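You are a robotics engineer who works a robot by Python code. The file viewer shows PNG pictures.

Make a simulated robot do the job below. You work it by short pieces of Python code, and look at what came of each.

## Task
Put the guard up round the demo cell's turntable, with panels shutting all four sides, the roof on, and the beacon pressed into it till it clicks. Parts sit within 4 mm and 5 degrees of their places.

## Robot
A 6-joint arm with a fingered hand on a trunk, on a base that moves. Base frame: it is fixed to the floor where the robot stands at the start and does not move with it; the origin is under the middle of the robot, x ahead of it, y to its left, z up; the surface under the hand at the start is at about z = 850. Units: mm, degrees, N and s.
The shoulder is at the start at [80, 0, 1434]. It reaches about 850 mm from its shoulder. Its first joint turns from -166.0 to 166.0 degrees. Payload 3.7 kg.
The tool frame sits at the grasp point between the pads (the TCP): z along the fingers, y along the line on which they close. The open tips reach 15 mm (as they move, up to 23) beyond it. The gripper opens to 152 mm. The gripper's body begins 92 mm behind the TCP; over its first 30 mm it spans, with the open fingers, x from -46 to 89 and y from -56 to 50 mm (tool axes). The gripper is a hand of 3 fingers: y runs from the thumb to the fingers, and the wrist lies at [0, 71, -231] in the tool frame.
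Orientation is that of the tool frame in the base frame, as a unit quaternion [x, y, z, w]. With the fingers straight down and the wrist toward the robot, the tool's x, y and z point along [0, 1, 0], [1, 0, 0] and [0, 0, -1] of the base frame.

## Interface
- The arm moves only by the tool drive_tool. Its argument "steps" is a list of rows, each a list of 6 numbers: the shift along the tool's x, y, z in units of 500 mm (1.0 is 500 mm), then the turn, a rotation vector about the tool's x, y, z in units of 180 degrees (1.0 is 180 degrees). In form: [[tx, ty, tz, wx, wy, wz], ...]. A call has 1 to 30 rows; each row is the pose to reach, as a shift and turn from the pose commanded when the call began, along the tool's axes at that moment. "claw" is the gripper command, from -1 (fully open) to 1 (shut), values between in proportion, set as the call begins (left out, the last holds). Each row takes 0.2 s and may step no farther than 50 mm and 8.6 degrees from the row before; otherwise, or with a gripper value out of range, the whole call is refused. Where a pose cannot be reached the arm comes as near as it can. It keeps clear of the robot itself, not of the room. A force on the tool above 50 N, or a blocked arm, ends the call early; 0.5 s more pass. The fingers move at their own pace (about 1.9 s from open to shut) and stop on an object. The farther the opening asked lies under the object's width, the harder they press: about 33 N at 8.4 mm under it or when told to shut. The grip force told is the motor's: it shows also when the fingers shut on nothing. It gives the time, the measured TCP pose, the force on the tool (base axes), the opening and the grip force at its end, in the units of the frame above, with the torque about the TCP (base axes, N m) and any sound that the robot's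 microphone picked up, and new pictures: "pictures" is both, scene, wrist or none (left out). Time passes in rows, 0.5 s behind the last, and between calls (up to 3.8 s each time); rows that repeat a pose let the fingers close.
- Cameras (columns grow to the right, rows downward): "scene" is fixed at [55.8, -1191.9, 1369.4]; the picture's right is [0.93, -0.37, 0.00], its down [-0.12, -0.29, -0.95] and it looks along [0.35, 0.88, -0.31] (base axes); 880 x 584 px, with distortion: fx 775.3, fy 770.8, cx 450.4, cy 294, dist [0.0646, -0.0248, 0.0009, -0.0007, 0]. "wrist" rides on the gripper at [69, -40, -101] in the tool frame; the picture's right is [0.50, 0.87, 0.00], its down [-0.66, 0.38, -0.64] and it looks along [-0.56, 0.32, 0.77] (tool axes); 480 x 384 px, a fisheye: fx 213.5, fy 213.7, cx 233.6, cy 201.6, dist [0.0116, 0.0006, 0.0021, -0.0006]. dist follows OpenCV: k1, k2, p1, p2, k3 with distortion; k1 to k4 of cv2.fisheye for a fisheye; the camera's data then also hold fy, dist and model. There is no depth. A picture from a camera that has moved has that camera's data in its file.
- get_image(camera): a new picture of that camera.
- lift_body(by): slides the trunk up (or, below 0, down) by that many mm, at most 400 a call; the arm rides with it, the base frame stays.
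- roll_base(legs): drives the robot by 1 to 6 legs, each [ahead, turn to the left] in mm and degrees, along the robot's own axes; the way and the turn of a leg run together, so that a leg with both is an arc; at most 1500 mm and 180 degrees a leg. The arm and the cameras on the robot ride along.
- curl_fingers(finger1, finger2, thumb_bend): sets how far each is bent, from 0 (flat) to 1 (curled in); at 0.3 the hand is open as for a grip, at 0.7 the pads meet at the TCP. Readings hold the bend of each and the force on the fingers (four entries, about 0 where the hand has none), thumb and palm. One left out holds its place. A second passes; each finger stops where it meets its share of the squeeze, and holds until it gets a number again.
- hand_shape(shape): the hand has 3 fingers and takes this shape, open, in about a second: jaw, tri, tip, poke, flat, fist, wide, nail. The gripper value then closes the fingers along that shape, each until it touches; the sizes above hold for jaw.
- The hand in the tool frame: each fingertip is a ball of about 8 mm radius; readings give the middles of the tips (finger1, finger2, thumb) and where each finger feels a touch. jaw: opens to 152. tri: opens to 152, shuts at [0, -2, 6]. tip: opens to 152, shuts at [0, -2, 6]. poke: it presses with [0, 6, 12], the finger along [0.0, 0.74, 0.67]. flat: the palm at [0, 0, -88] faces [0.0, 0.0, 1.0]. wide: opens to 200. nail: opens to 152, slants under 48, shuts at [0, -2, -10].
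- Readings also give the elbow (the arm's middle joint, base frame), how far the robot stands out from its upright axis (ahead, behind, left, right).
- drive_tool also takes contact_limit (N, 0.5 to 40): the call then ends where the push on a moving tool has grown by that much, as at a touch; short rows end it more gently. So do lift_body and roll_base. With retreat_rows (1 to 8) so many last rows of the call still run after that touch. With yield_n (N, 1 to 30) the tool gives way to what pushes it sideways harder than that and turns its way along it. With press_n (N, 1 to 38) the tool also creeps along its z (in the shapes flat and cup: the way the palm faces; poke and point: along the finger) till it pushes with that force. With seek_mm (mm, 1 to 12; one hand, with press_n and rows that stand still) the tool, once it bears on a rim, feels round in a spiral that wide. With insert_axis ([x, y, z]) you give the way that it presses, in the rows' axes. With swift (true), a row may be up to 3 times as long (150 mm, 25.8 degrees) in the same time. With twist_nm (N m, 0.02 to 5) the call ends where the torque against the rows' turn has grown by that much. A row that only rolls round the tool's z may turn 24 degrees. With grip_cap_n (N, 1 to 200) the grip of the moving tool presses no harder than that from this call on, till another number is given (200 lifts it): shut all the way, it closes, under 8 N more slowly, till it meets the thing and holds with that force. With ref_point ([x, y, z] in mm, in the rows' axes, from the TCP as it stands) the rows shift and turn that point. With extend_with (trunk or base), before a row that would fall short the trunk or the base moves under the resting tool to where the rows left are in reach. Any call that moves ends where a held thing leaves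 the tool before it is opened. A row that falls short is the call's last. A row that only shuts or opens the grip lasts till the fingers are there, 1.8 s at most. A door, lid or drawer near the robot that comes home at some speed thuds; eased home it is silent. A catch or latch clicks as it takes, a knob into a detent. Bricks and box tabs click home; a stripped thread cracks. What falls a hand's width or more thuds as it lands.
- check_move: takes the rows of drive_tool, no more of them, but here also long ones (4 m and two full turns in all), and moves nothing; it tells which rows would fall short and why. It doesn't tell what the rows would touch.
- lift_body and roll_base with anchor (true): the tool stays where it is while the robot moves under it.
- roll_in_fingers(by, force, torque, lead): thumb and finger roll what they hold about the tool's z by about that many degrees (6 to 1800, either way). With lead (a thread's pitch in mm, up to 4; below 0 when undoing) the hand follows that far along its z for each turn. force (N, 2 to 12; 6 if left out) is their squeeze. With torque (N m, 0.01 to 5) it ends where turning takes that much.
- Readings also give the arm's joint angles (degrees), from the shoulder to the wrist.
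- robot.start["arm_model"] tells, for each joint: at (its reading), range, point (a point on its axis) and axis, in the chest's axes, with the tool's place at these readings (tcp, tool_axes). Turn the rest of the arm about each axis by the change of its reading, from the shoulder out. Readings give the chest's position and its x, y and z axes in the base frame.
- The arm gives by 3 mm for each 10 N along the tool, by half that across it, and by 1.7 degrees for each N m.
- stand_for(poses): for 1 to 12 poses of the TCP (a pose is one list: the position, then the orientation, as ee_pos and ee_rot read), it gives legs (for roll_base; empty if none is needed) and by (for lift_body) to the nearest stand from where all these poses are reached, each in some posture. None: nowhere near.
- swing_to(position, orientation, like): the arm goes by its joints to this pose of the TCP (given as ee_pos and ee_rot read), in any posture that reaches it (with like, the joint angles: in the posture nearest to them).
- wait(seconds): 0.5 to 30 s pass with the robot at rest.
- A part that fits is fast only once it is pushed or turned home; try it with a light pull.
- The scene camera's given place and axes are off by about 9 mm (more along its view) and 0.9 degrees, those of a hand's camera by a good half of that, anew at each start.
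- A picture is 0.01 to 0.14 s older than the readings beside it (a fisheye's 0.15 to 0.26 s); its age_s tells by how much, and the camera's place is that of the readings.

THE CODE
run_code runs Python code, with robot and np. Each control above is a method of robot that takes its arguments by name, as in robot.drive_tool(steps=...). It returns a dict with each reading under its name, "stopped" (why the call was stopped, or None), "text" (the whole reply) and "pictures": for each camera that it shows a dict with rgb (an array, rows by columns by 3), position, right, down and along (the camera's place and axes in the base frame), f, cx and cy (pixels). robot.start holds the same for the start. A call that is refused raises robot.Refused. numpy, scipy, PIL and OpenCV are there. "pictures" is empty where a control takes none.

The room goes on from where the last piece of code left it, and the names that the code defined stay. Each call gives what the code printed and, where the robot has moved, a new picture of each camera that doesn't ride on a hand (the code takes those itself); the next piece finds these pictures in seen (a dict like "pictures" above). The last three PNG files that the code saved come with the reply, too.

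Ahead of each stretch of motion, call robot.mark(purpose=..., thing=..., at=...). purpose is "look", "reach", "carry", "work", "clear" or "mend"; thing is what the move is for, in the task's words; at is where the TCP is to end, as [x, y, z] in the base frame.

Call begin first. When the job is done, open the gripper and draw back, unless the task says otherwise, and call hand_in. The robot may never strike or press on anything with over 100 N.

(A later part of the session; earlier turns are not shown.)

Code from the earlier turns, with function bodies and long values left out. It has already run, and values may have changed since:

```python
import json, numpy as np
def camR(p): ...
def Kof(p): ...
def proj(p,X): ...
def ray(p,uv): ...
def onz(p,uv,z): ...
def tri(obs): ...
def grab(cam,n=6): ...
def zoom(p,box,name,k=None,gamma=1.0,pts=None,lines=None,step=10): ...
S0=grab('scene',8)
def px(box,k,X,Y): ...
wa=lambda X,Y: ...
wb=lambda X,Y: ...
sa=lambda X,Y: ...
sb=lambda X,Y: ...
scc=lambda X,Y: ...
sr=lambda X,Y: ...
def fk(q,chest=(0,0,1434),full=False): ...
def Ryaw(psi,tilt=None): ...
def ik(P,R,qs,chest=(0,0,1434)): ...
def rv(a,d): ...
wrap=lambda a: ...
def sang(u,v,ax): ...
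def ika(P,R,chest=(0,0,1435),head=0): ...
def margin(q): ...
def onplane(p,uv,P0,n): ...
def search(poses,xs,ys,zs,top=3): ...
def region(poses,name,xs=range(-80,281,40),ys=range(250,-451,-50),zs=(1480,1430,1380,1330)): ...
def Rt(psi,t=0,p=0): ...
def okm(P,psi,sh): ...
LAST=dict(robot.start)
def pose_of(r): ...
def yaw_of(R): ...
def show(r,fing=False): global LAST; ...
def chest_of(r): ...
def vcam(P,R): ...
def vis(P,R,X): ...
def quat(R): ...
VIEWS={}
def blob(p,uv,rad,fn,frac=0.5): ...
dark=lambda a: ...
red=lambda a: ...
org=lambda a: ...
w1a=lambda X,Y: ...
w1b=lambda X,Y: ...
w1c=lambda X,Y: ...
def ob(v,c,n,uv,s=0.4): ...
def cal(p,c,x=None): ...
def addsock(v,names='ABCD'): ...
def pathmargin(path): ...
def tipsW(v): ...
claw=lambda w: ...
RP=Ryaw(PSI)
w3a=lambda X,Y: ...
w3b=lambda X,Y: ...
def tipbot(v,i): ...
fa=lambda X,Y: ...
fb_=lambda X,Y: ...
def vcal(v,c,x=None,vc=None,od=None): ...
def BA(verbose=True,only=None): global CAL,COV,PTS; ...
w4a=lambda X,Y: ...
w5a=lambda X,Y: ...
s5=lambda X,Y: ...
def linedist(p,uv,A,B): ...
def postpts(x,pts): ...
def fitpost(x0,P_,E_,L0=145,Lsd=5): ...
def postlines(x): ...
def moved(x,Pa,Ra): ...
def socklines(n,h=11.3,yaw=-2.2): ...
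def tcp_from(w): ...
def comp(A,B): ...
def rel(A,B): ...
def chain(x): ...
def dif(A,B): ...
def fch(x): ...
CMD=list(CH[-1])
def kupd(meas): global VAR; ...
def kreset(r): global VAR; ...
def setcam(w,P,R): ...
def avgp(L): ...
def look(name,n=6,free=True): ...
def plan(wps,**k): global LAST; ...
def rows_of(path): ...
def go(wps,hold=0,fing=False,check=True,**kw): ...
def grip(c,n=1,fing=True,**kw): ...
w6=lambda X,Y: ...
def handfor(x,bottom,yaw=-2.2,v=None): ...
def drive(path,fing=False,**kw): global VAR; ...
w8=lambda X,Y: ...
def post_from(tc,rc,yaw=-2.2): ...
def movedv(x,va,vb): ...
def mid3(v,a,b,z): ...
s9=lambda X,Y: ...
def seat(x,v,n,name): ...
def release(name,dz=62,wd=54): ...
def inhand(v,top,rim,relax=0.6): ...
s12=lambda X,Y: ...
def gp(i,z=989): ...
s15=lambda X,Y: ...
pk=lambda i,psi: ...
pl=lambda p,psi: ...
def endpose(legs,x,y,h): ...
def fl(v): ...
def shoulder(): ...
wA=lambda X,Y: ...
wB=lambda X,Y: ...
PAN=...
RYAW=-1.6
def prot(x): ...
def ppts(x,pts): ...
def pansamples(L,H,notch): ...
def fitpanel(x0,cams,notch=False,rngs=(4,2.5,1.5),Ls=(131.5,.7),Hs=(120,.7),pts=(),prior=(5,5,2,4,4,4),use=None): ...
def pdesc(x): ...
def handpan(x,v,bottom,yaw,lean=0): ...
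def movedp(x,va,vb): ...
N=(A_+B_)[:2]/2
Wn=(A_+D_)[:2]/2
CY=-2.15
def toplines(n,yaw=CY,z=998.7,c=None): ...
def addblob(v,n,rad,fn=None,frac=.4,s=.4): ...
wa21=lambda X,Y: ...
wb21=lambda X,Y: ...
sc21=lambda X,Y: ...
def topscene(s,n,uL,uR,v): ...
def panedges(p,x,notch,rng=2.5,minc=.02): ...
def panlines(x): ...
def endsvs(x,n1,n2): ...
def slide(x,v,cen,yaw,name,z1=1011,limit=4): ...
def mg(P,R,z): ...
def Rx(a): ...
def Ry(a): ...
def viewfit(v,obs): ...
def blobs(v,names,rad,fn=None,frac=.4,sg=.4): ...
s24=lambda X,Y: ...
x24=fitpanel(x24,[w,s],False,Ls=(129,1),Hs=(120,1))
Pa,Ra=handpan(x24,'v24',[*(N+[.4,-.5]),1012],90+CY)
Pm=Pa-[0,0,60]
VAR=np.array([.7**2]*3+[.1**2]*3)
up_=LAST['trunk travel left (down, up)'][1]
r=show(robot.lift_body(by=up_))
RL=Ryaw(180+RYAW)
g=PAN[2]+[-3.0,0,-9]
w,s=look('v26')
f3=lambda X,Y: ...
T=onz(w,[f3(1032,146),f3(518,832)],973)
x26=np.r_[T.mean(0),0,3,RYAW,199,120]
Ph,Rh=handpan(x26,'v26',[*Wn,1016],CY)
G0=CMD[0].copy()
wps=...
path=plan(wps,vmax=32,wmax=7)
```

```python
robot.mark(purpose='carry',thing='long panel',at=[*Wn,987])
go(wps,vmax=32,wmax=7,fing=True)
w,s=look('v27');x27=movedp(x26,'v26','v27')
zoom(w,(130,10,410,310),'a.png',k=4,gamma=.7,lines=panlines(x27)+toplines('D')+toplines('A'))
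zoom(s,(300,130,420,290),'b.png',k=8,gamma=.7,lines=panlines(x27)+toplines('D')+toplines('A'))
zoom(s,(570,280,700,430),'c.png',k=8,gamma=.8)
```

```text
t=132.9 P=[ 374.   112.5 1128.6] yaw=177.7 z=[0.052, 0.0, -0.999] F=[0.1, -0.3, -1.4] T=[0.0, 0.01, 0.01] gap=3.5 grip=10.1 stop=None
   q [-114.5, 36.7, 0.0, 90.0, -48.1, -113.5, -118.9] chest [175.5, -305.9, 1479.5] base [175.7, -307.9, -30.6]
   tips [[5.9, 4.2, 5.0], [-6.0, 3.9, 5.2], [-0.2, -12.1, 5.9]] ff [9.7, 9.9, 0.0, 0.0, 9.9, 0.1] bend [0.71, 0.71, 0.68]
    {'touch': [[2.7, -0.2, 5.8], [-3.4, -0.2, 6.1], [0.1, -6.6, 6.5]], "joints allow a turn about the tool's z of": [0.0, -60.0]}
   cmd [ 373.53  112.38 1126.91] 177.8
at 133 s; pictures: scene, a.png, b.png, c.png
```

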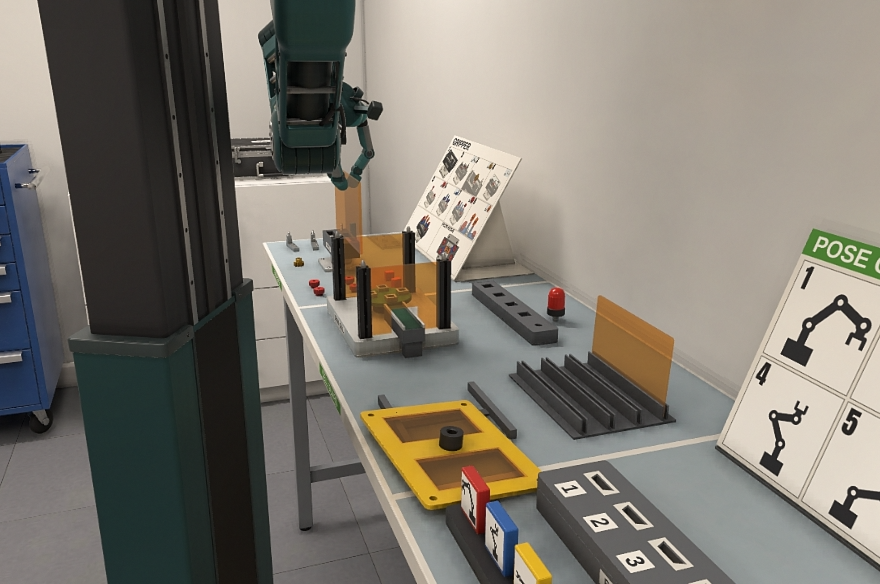

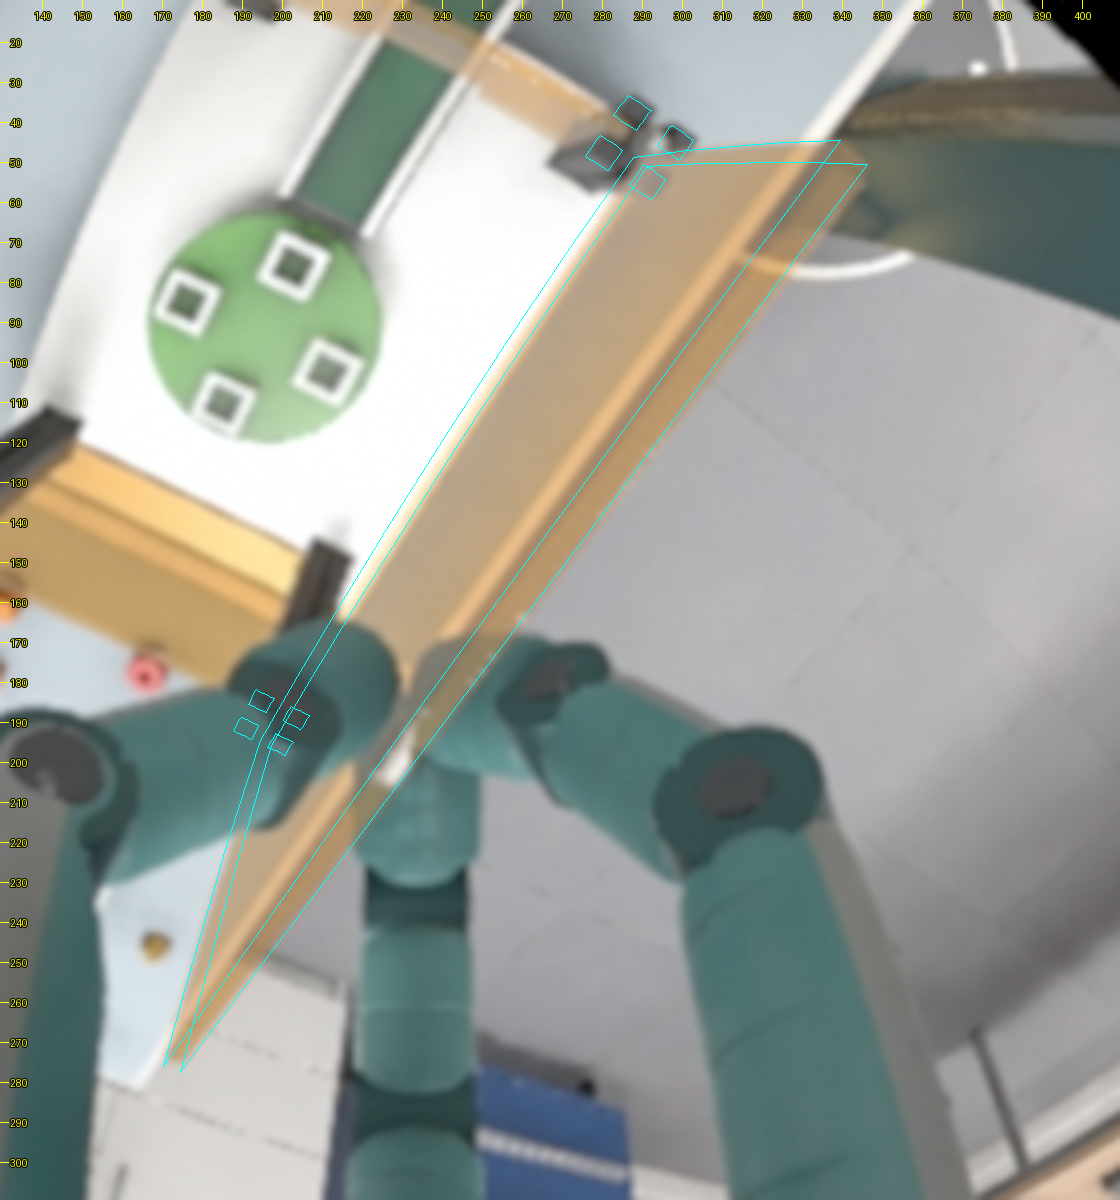

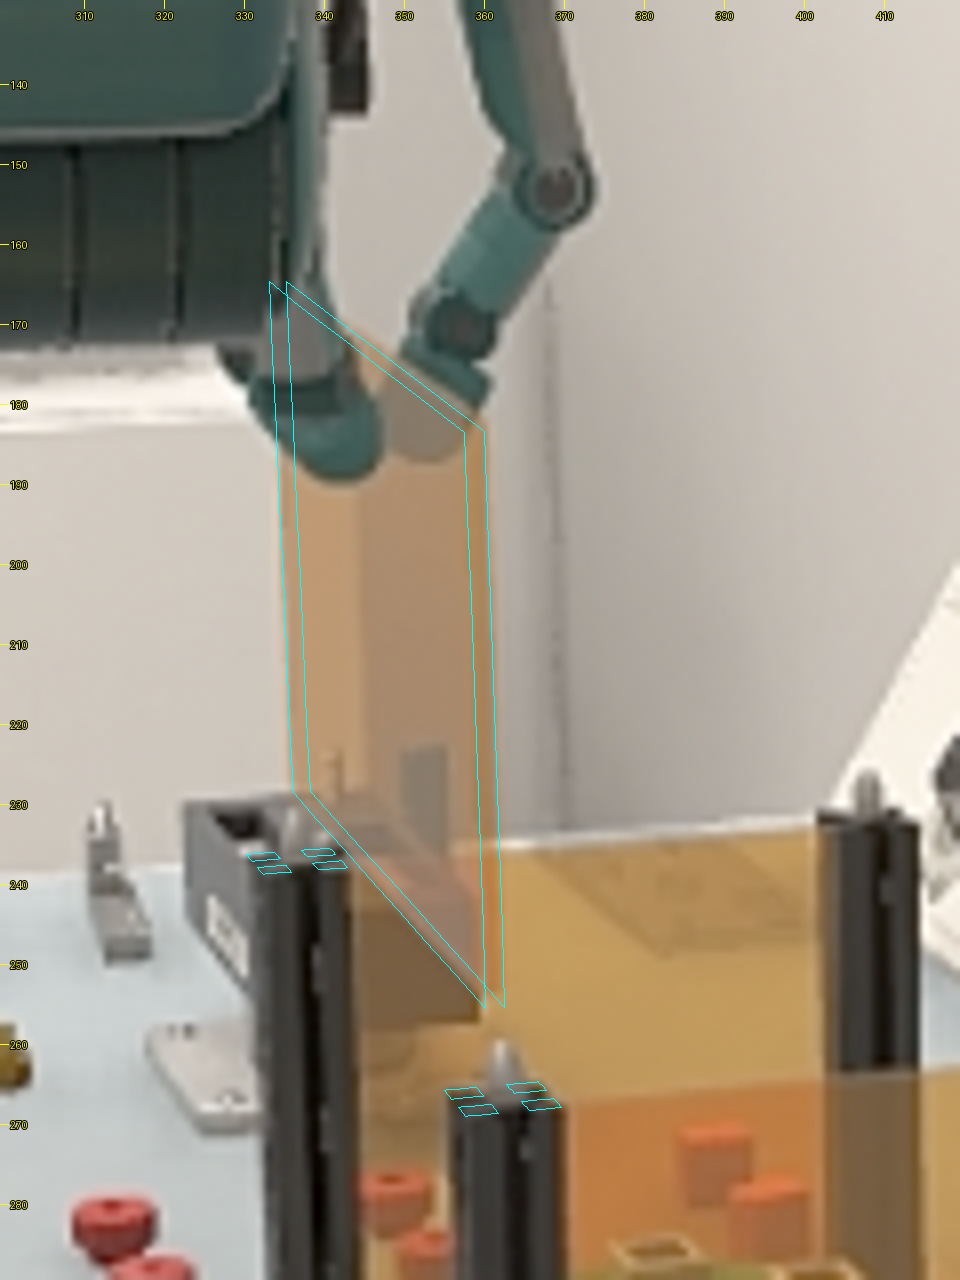

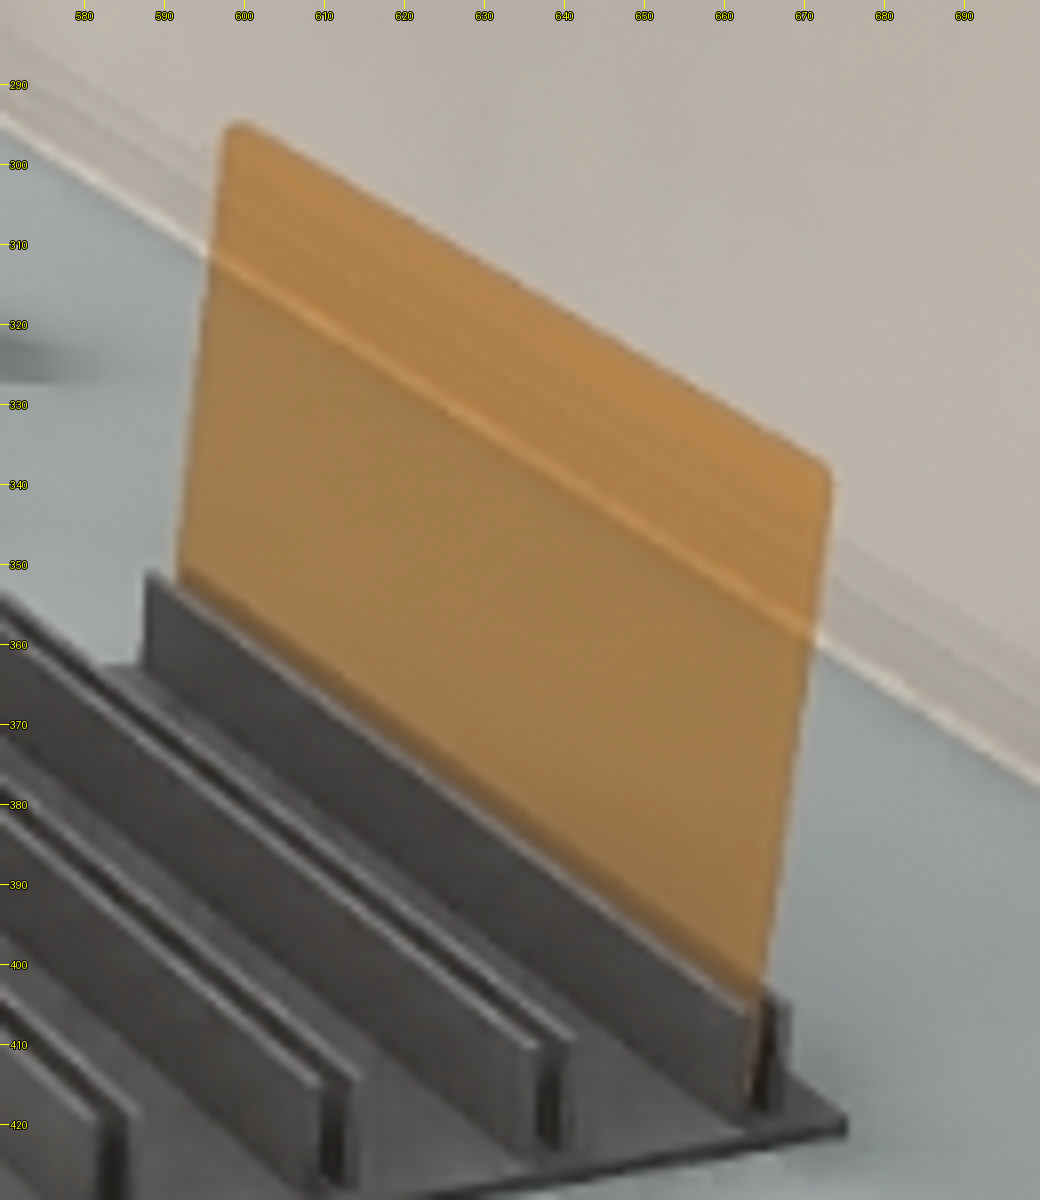

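```python
w=viewfit('v27',blobs('v27',['nN','nE','nS','nW'],5));s=vcal('v27','s')
s27=lambda X,Y:px((300,130),8,X,Y)
print('A top',topscene(s,'A',s27(251,900)[0],s27(351,900)[0],242),'D top',topscene(s,'D',s27(447,1130)[0],s27(565,1130)[0],271))
x27=fitpanel(x27,[w,s],False,Ls=(199,1),Hs=(120,1),rngs=(3,2,1.5));print(pdesc(x27));endsvs(x27,'D','A')
zoom(w,(255,20,355,90),'a.png',k=12,gamma=.6,lines=panlines(x27)+toplines('D'))
zoom(w,(265,25,315,65),'c.png',k=20,gamma=.6,step=5)
zoom(s,(320,160,380,280),'b.png',k=10,gamma=.7,lines=panlines(x27))
x3a=fitpanel(np.r_[PAN[3],0,0,RYAW,199,120],[cal(S0,'s')],False,Ls=(199,.3),Hs=(120,.3),prior=(6,1.5,.5,.2,4,.2),use=['TPM']);
x3b=fitpanel(np.r_[PAN[3]+[5,0,0],0,2.5,RYAW,199,120],[s],False,Ls=(199,.3),Hs=(120,.3),prior=(6,1.5,.5,.2,4,.2),use=['TPM'])
```

```text
v27 view corr [ 0.63  0.52  0.21  0.12 -0.21  0.02] res [-0.4 -0.3 -0.9 -0.  -0.2  0.2  0.3  0.4]
A top [ 0.56 -0.19  0.  ] D top [ 0.43 -0.15  0.  ]
n [{'T': 16, 'B': 15, 'P': 8, 'M': 14}, {'T': 7, 'B': 7, 'P': 10, 'M': 14}] med res 0.18
x [ 379.56  113.09 1137.9    -1.25    0.72   -2.19  198.59  119.54] sd [0.14 0.5  0.36 0.22 0.1  0.07 0.85 0.68]
yaw -2.18 up [0.01 0.02 1.  ] bottom ends [[374.2, 11.3, 1020.6], [381.8, 209.7, 1016.2]]
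across [np.float64(-0.22), np.float64(-0.09)] end gaps to post axes 4.2 7.68 z [1020.6 1016.2]
n [{'T': 22, 'B': 0, 'P': 7, 'M': 12}] med res 0.06
x [ 699.16 -285.67  971.17    0.04    0.04   -1.99  198.98  120.  ] sd [1.22 1.6  0.76 0.16 0.49 0.15 0.3  0.3 ]
n [{'T': 22, 'B': 0, 'P': 12, 'M': 12}] med res 0.07
x [ 704.39 -285.65  971.01    0.05    2.68   -2.04  198.98  120.  ] sd [1.21 1.58 0.75 0.15 0.41 0.14 0.3  0.3 ]
at 133 s; pictures: a.png, c.png, b.png
```

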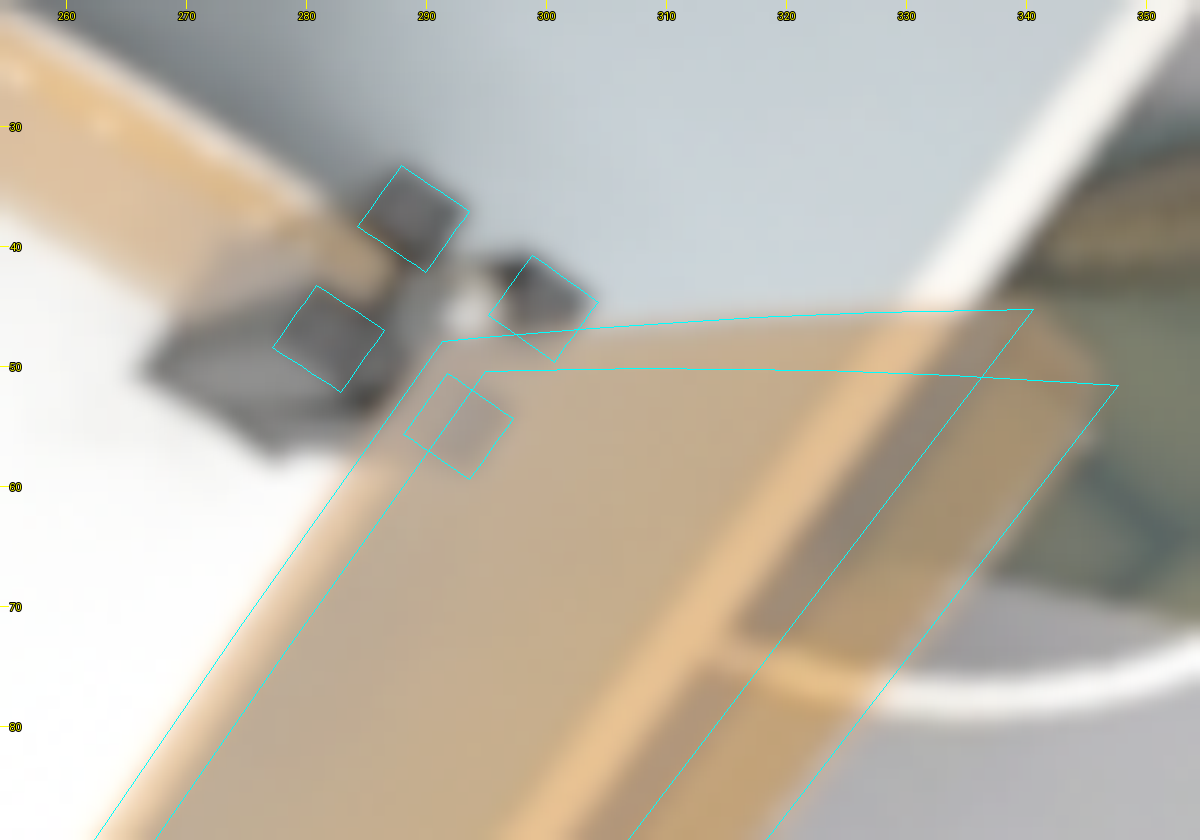

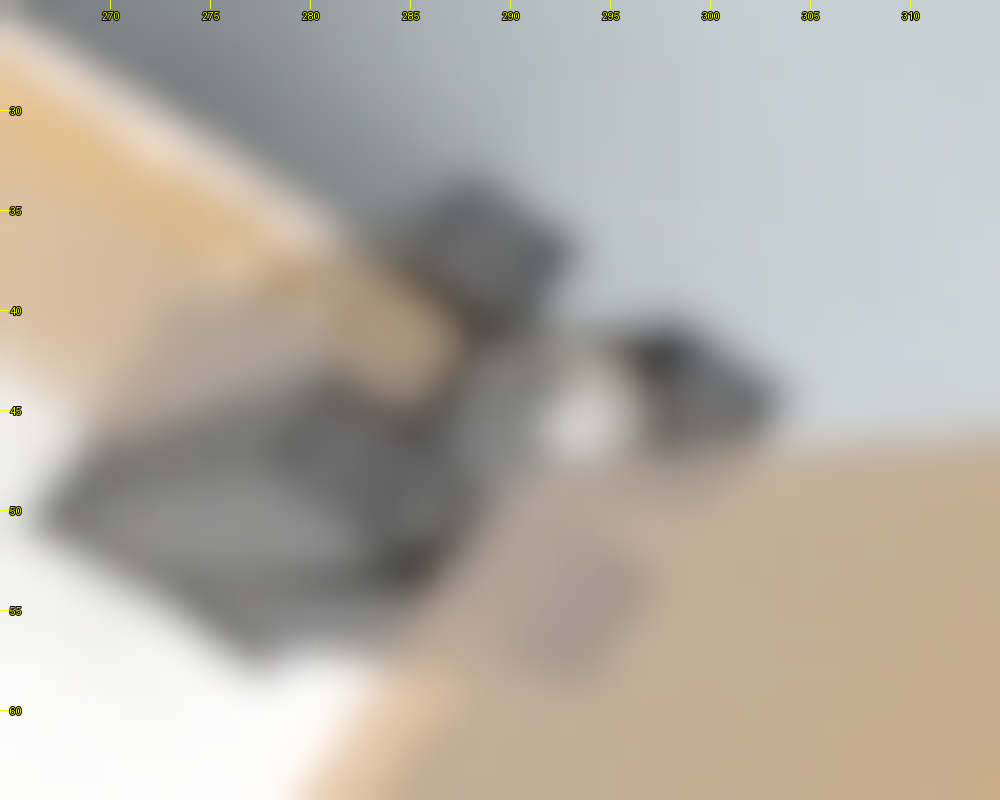

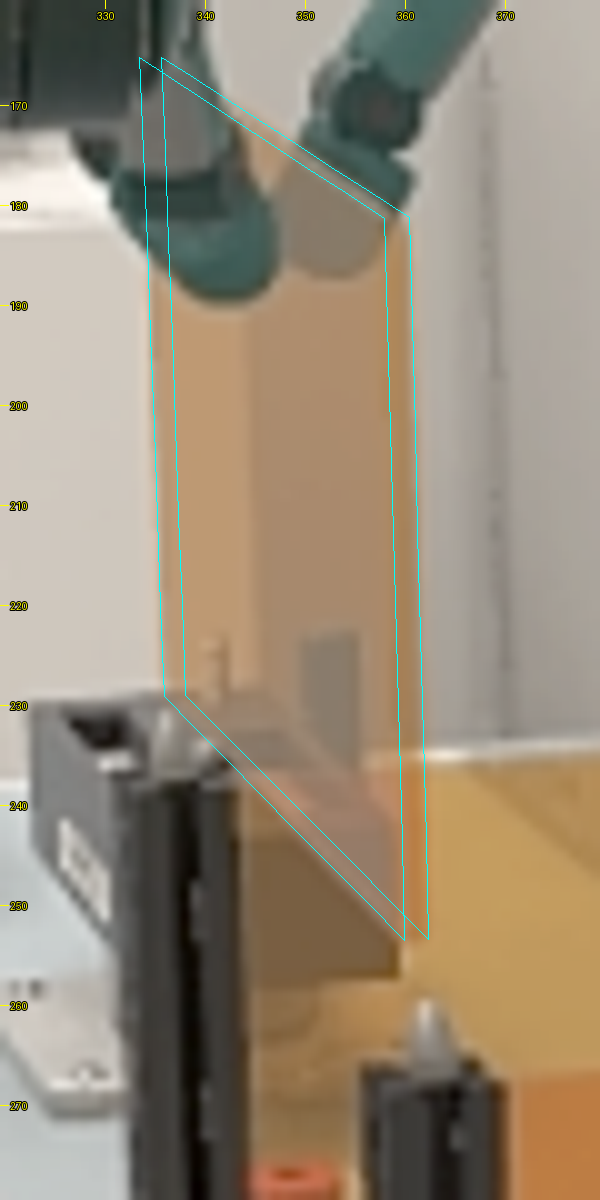

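```python
slide(x27,'v27',Wn+[.4,-.1],CY,'long panel',z1=1012)
w,s=look('v28',free=False)
zoom(w,(100,0,400,330),'a.png',k=4,gamma=.7)
zoom(s,(315,210,465,360),'b.png',k=7,gamma=.7)
```

```text
29 3.0 21.0
t=134.9 P=[ 374.1  113.2 1098.3] yaw=177.7 z=[0.061, 0.02, -0.998] F=[-0.5, -0.1, -1.9] T=[-0.02, 0.03, -0.03] gap=3.7 grip=10.0 stop=stopped in row 7: the force on the tool changed by as much as was asked; the commanded pose now lies on the row's line, as far along as the tool got
   q [-114.7, 33.5, 0.0, 89.2, -46.9, -110.1, -114.8] chest [175.0, -302.9, 1478.7] base [175.7, -307.9, -30.6]
   tips [[5.9, 4.2, 5.0], [-5.6, 3.6, 4.6], [-0.2, -12.1, 5.9]] ff [0.0, 0.1, 0.1, 0.1, 10.5, 0.0] bend [0.71, 0.71, 0.68]
    {'touch': [None, None, [-0.4, -7.2, 5.7]], "joints allow a turn about the tool's z of": [10.0, -60.0], 'stopped in row 7': "the force on the tool changed by as much as was asked; the commanded pose now lies on the row's line, as far along as the tool got"}
   cmd [ 372.95  111.56 1098.3 ] 177.7
lower edge z 989.8498167258849
at 135 s; pictures: scene, a.png, b.png
```

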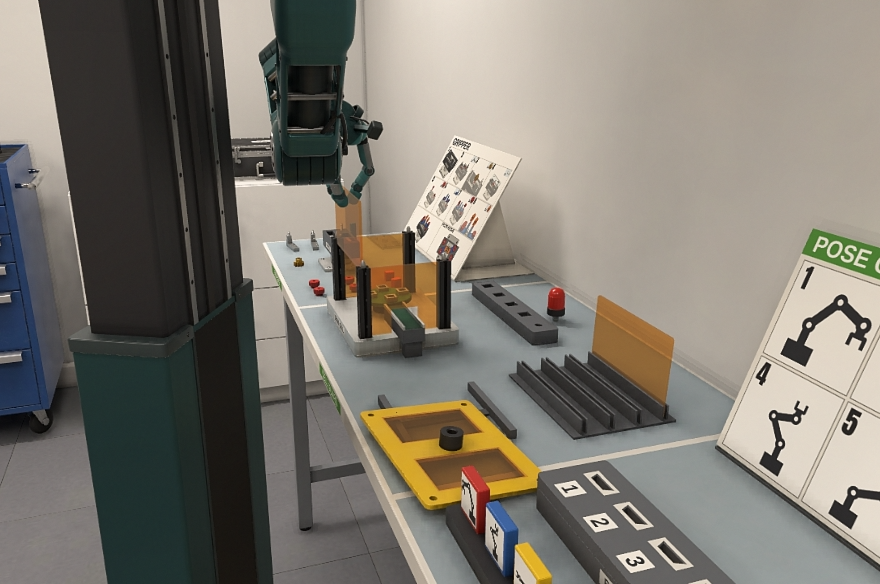

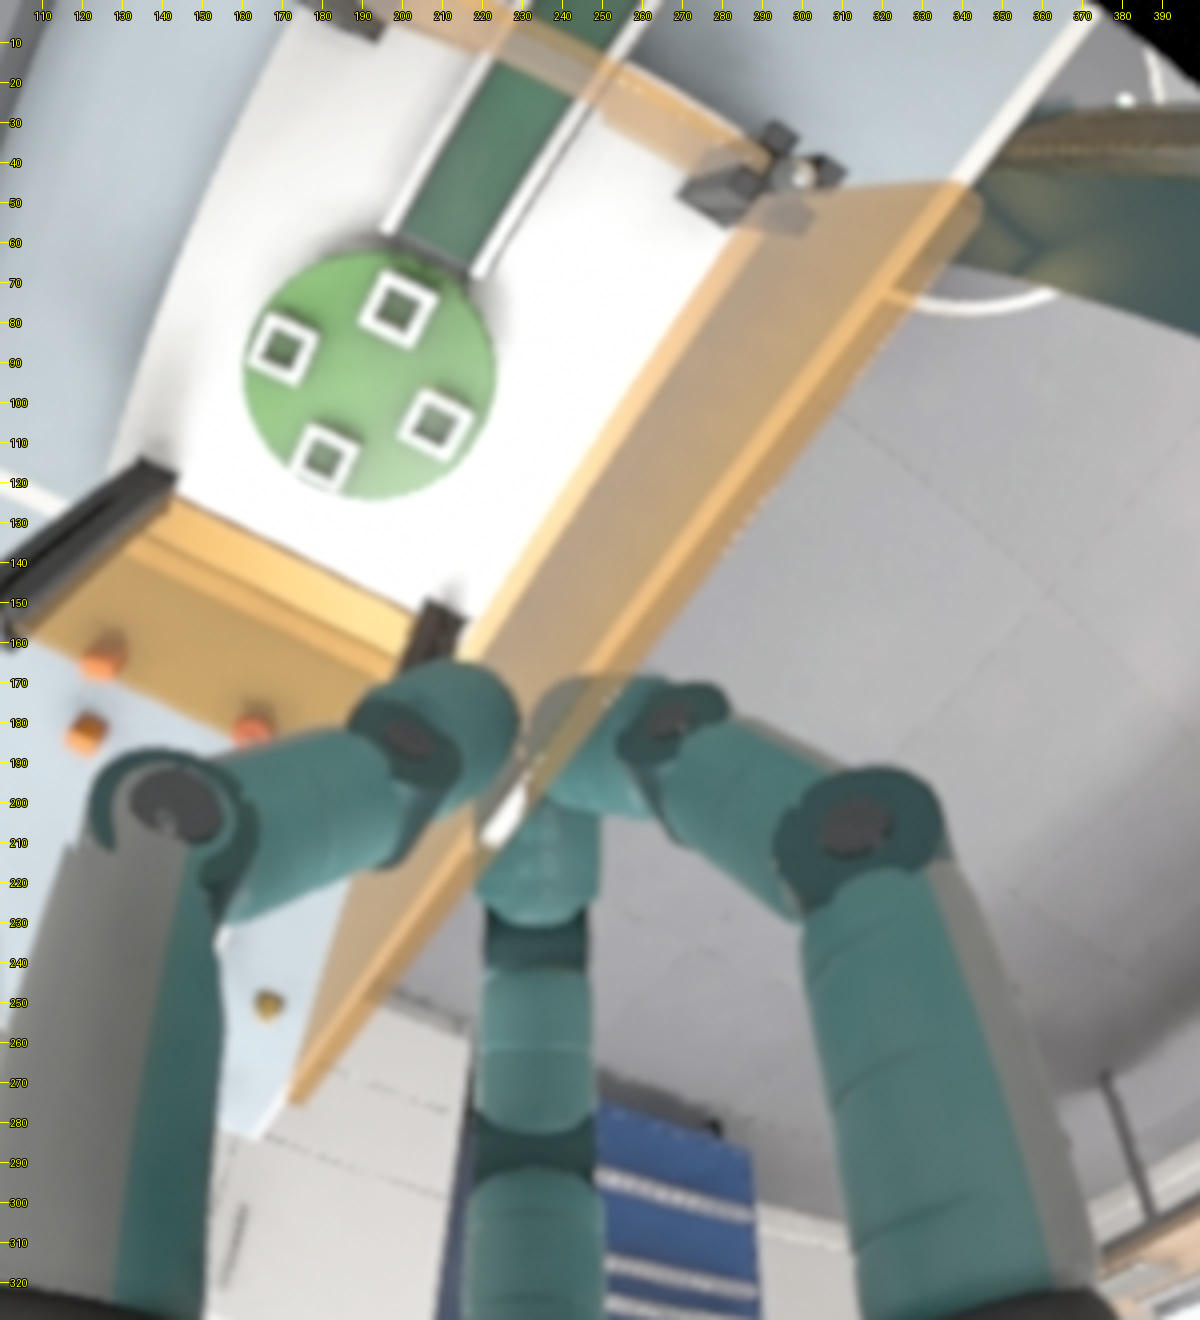

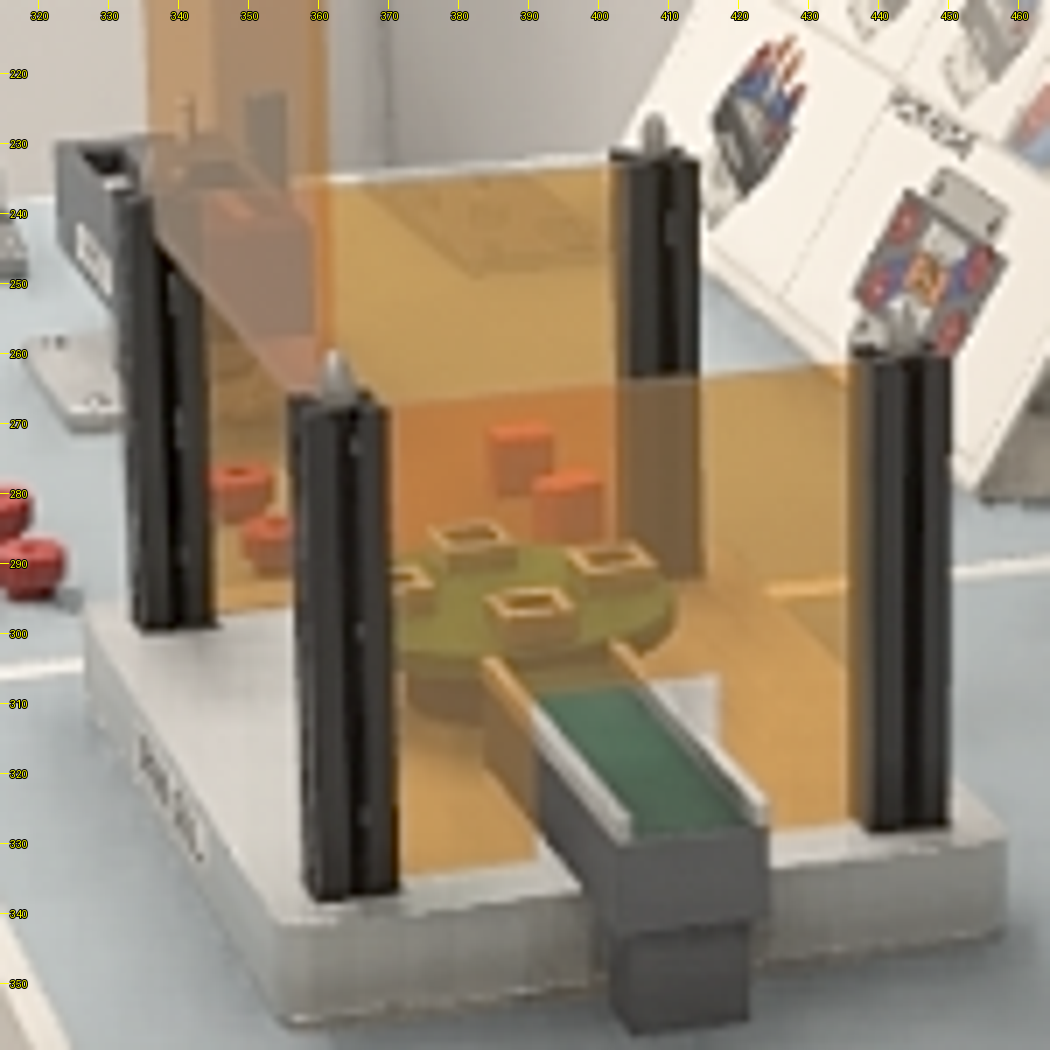

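```python
w=viewfit('v28',blobs('v28',['nN','nE','nS','nW'],5));s=vcal('v28','s')
x28=fitpanel(movedp(x27,'v27','v28'),[w,s],False,Ls=(199,.6),Hs=(120,.6),rngs=(3,2,1.5));print(pdesc(x28));endsvs(x28,'D','A')
print(VIEWS['v28']['P'],tcp_from(VIEWS['v28']['wraw'])[0])
zoom(w,(265,20,325,70),'a.png',k=18,gamma=.6,step=5,lines=panlines(x28)+toplines('D'))
zoom(w,(265,20,325,70),'c.png',k=18,gamma=.6,step=5)
zoom(s,(322,215,378,285),'b.png',k=16,gamma=.6,step=5)
```

```text
v28 view corr [-0.3  -0.28 -0.06 -0.06  0.06 -0.02] res [ 0.3 -0.4 -0.7 -0.2  0.1  0.2  0.9  0.3]
n [{'T': 16, 'B': 17, 'P': 8, 'M': 14}, {'T': 8, 'B': 7, 'P': 10, 'M': 12}] med res 0.21
x [ 378.66  112.16 1108.78   -0.25    0.41   -2.06  198.96  123.32] sd [0.15 0.43 0.39 0.25 0.1  0.08 0.55 0.78]
yaw -2.06 up [0.01 0.   1.  ] bottom ends [[374.2, 12.2, 985.9], [381.3, 211.1, 985.0]]
across [np.float64(-0.29), np.float64(-0.58)] end gaps to post axes 5.12 6.34 z [985.9 985. ]
[ 373.93  112.32 1098.18] [ 373.76  111.45 1098.07]
at 135 s; pictures: a.png, c.png, b.png
```

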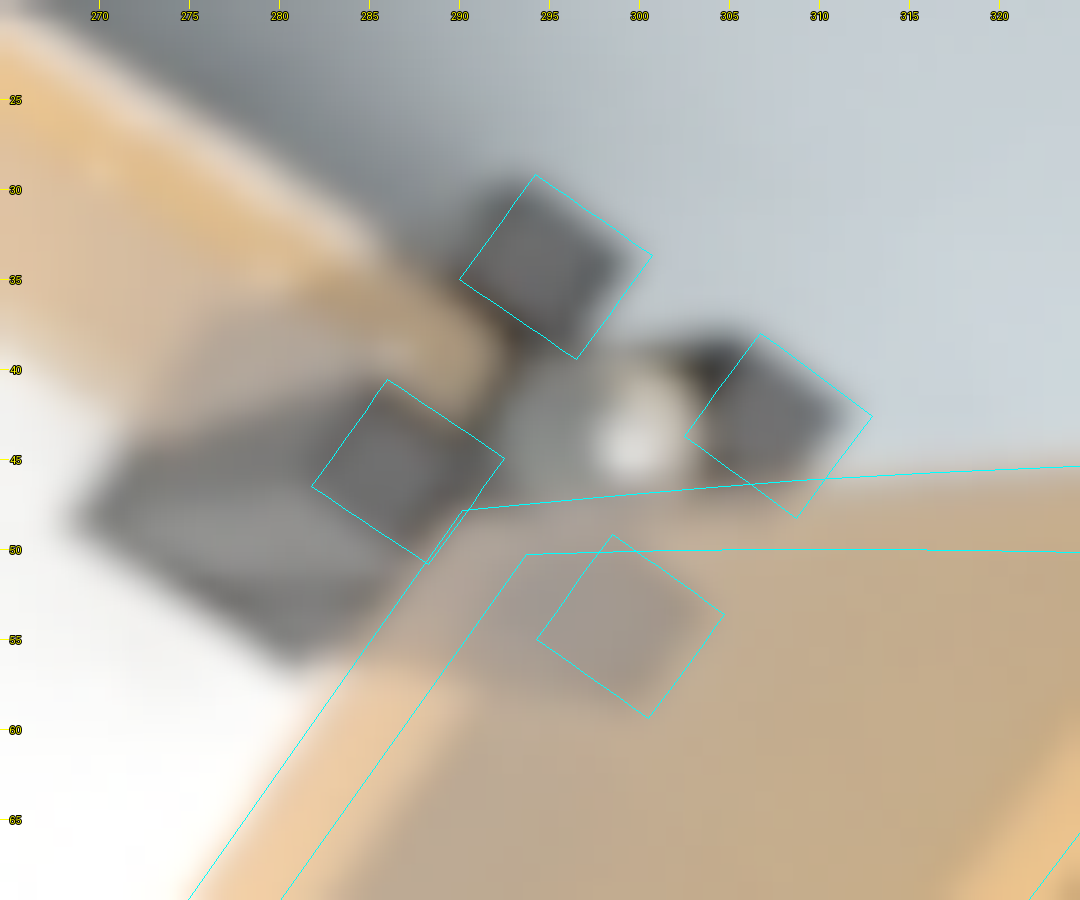

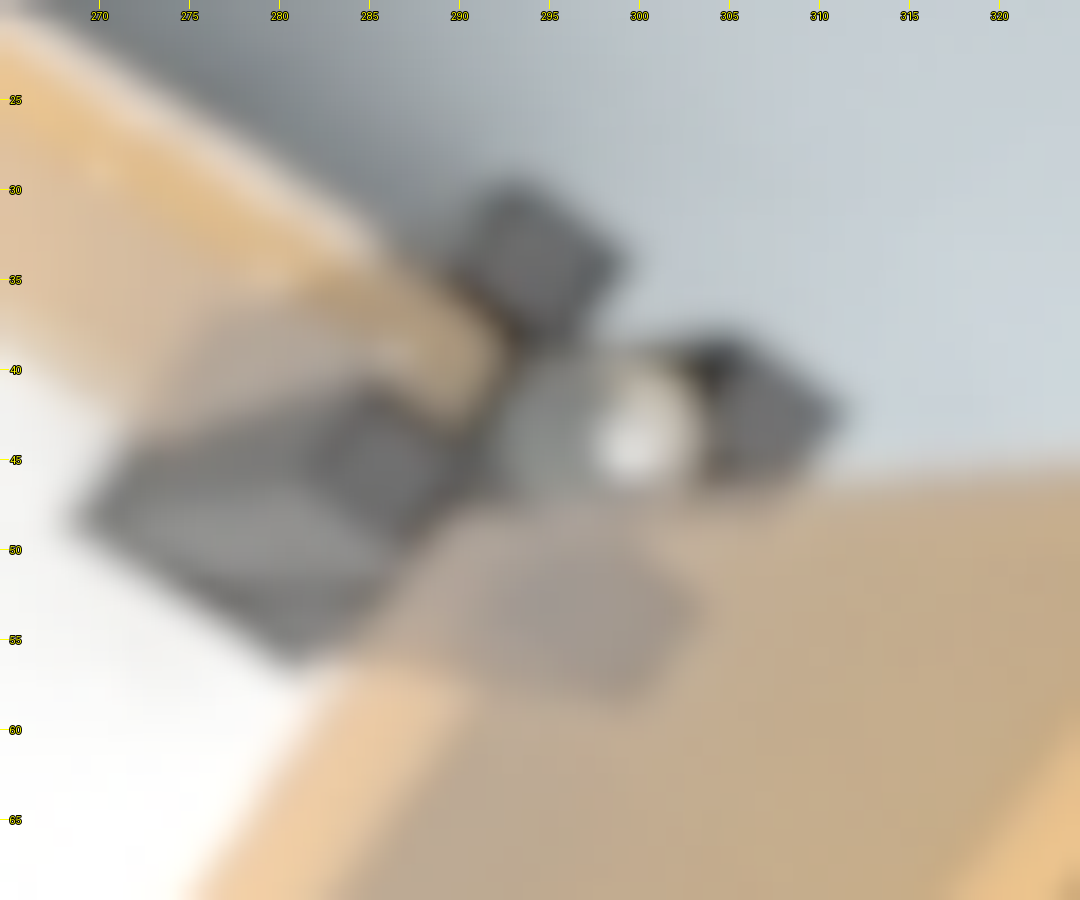

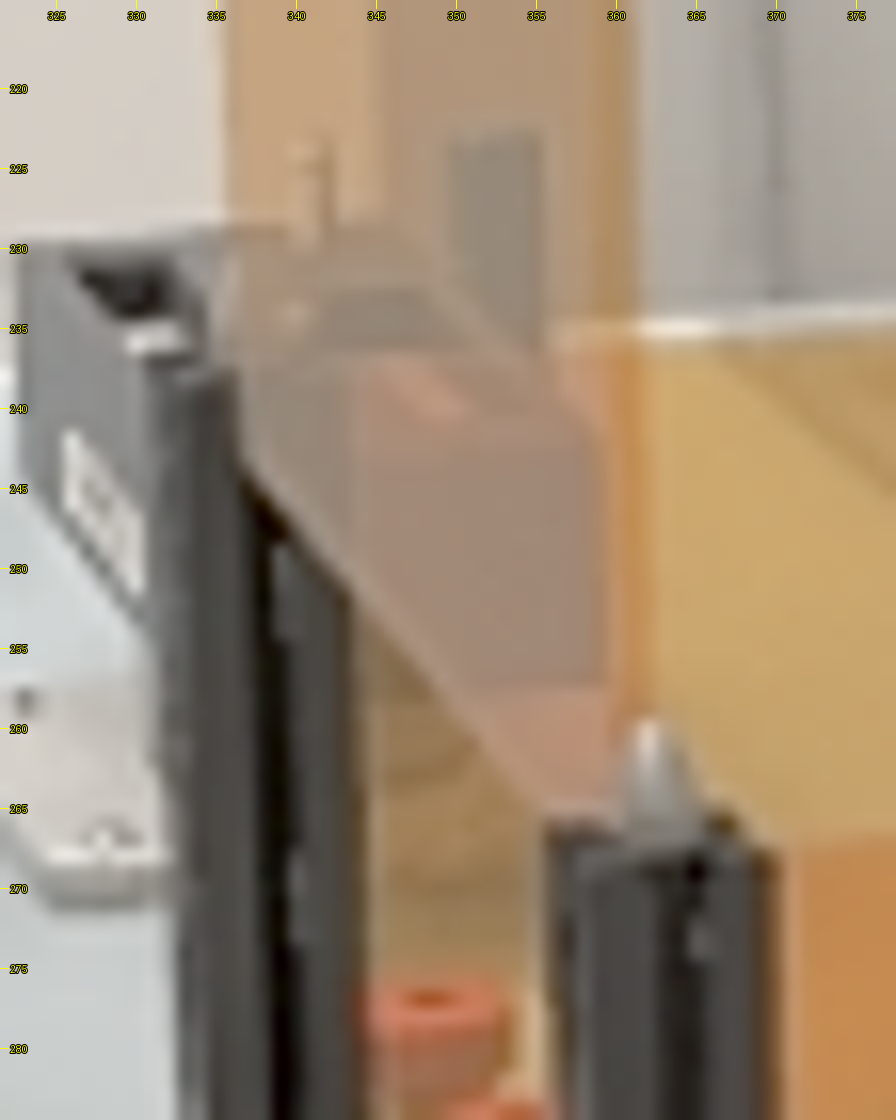

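```python
Pa=CMD[0]+[0.6,0.3,-3];Ra=CMD[1];Pe=np.r_[Pa[:2],982.5]
robot.mark(purpose='carry',thing='long panel',at=[*Pa[:2],986])
n=int(np.ceil((Pa[2]-Pe[2])/5.2));path=[(Pa+(Pe-Pa)*k/n,Ra) for k in range(n+1)]
r=drive(path,True,contact_limit=6)
w,s=look('v29',free=False)
zoom(w,(100,0,400,330),'a.png',k=4,gamma=.7)
zoom(s,(315,210,465,360),'b.png',k=7,gamma=.7)
```

```text
t=139.9 P=[373.5 111.6 987.3] yaw=177.8 z=[0.064, 0.023, -0.998] F=[-0.3, 0.1, 3.1] T=[0.0, -0.03, 0.01] gap=3.8 grip=10.4 stop=None
   q [-114.7, 28.5, 0.0, 72.7, -43.5, -94.7, -99.2] chest [175.0, -305.7, 1479.9] base [175.7, -307.9, -30.6]
   tips [[5.5, 2.6, 4.9], [-5.6, 3.6, 4.6], [-0.2, -12.1, 5.9]] ff [0.0, 0.1, 0.1, 0.1, 10.9, 0.0] bend [0.71, 0.71, 0.68]
    {'touch': [None, None, [0.3, -6.9, 6.6]], "joints allow a turn about the tool's z of": [40.0, -70.0]}
   cmd [373.54 111.81 985.11] 177.8
at 140 s; pictures: scene, a.png, b.png
```

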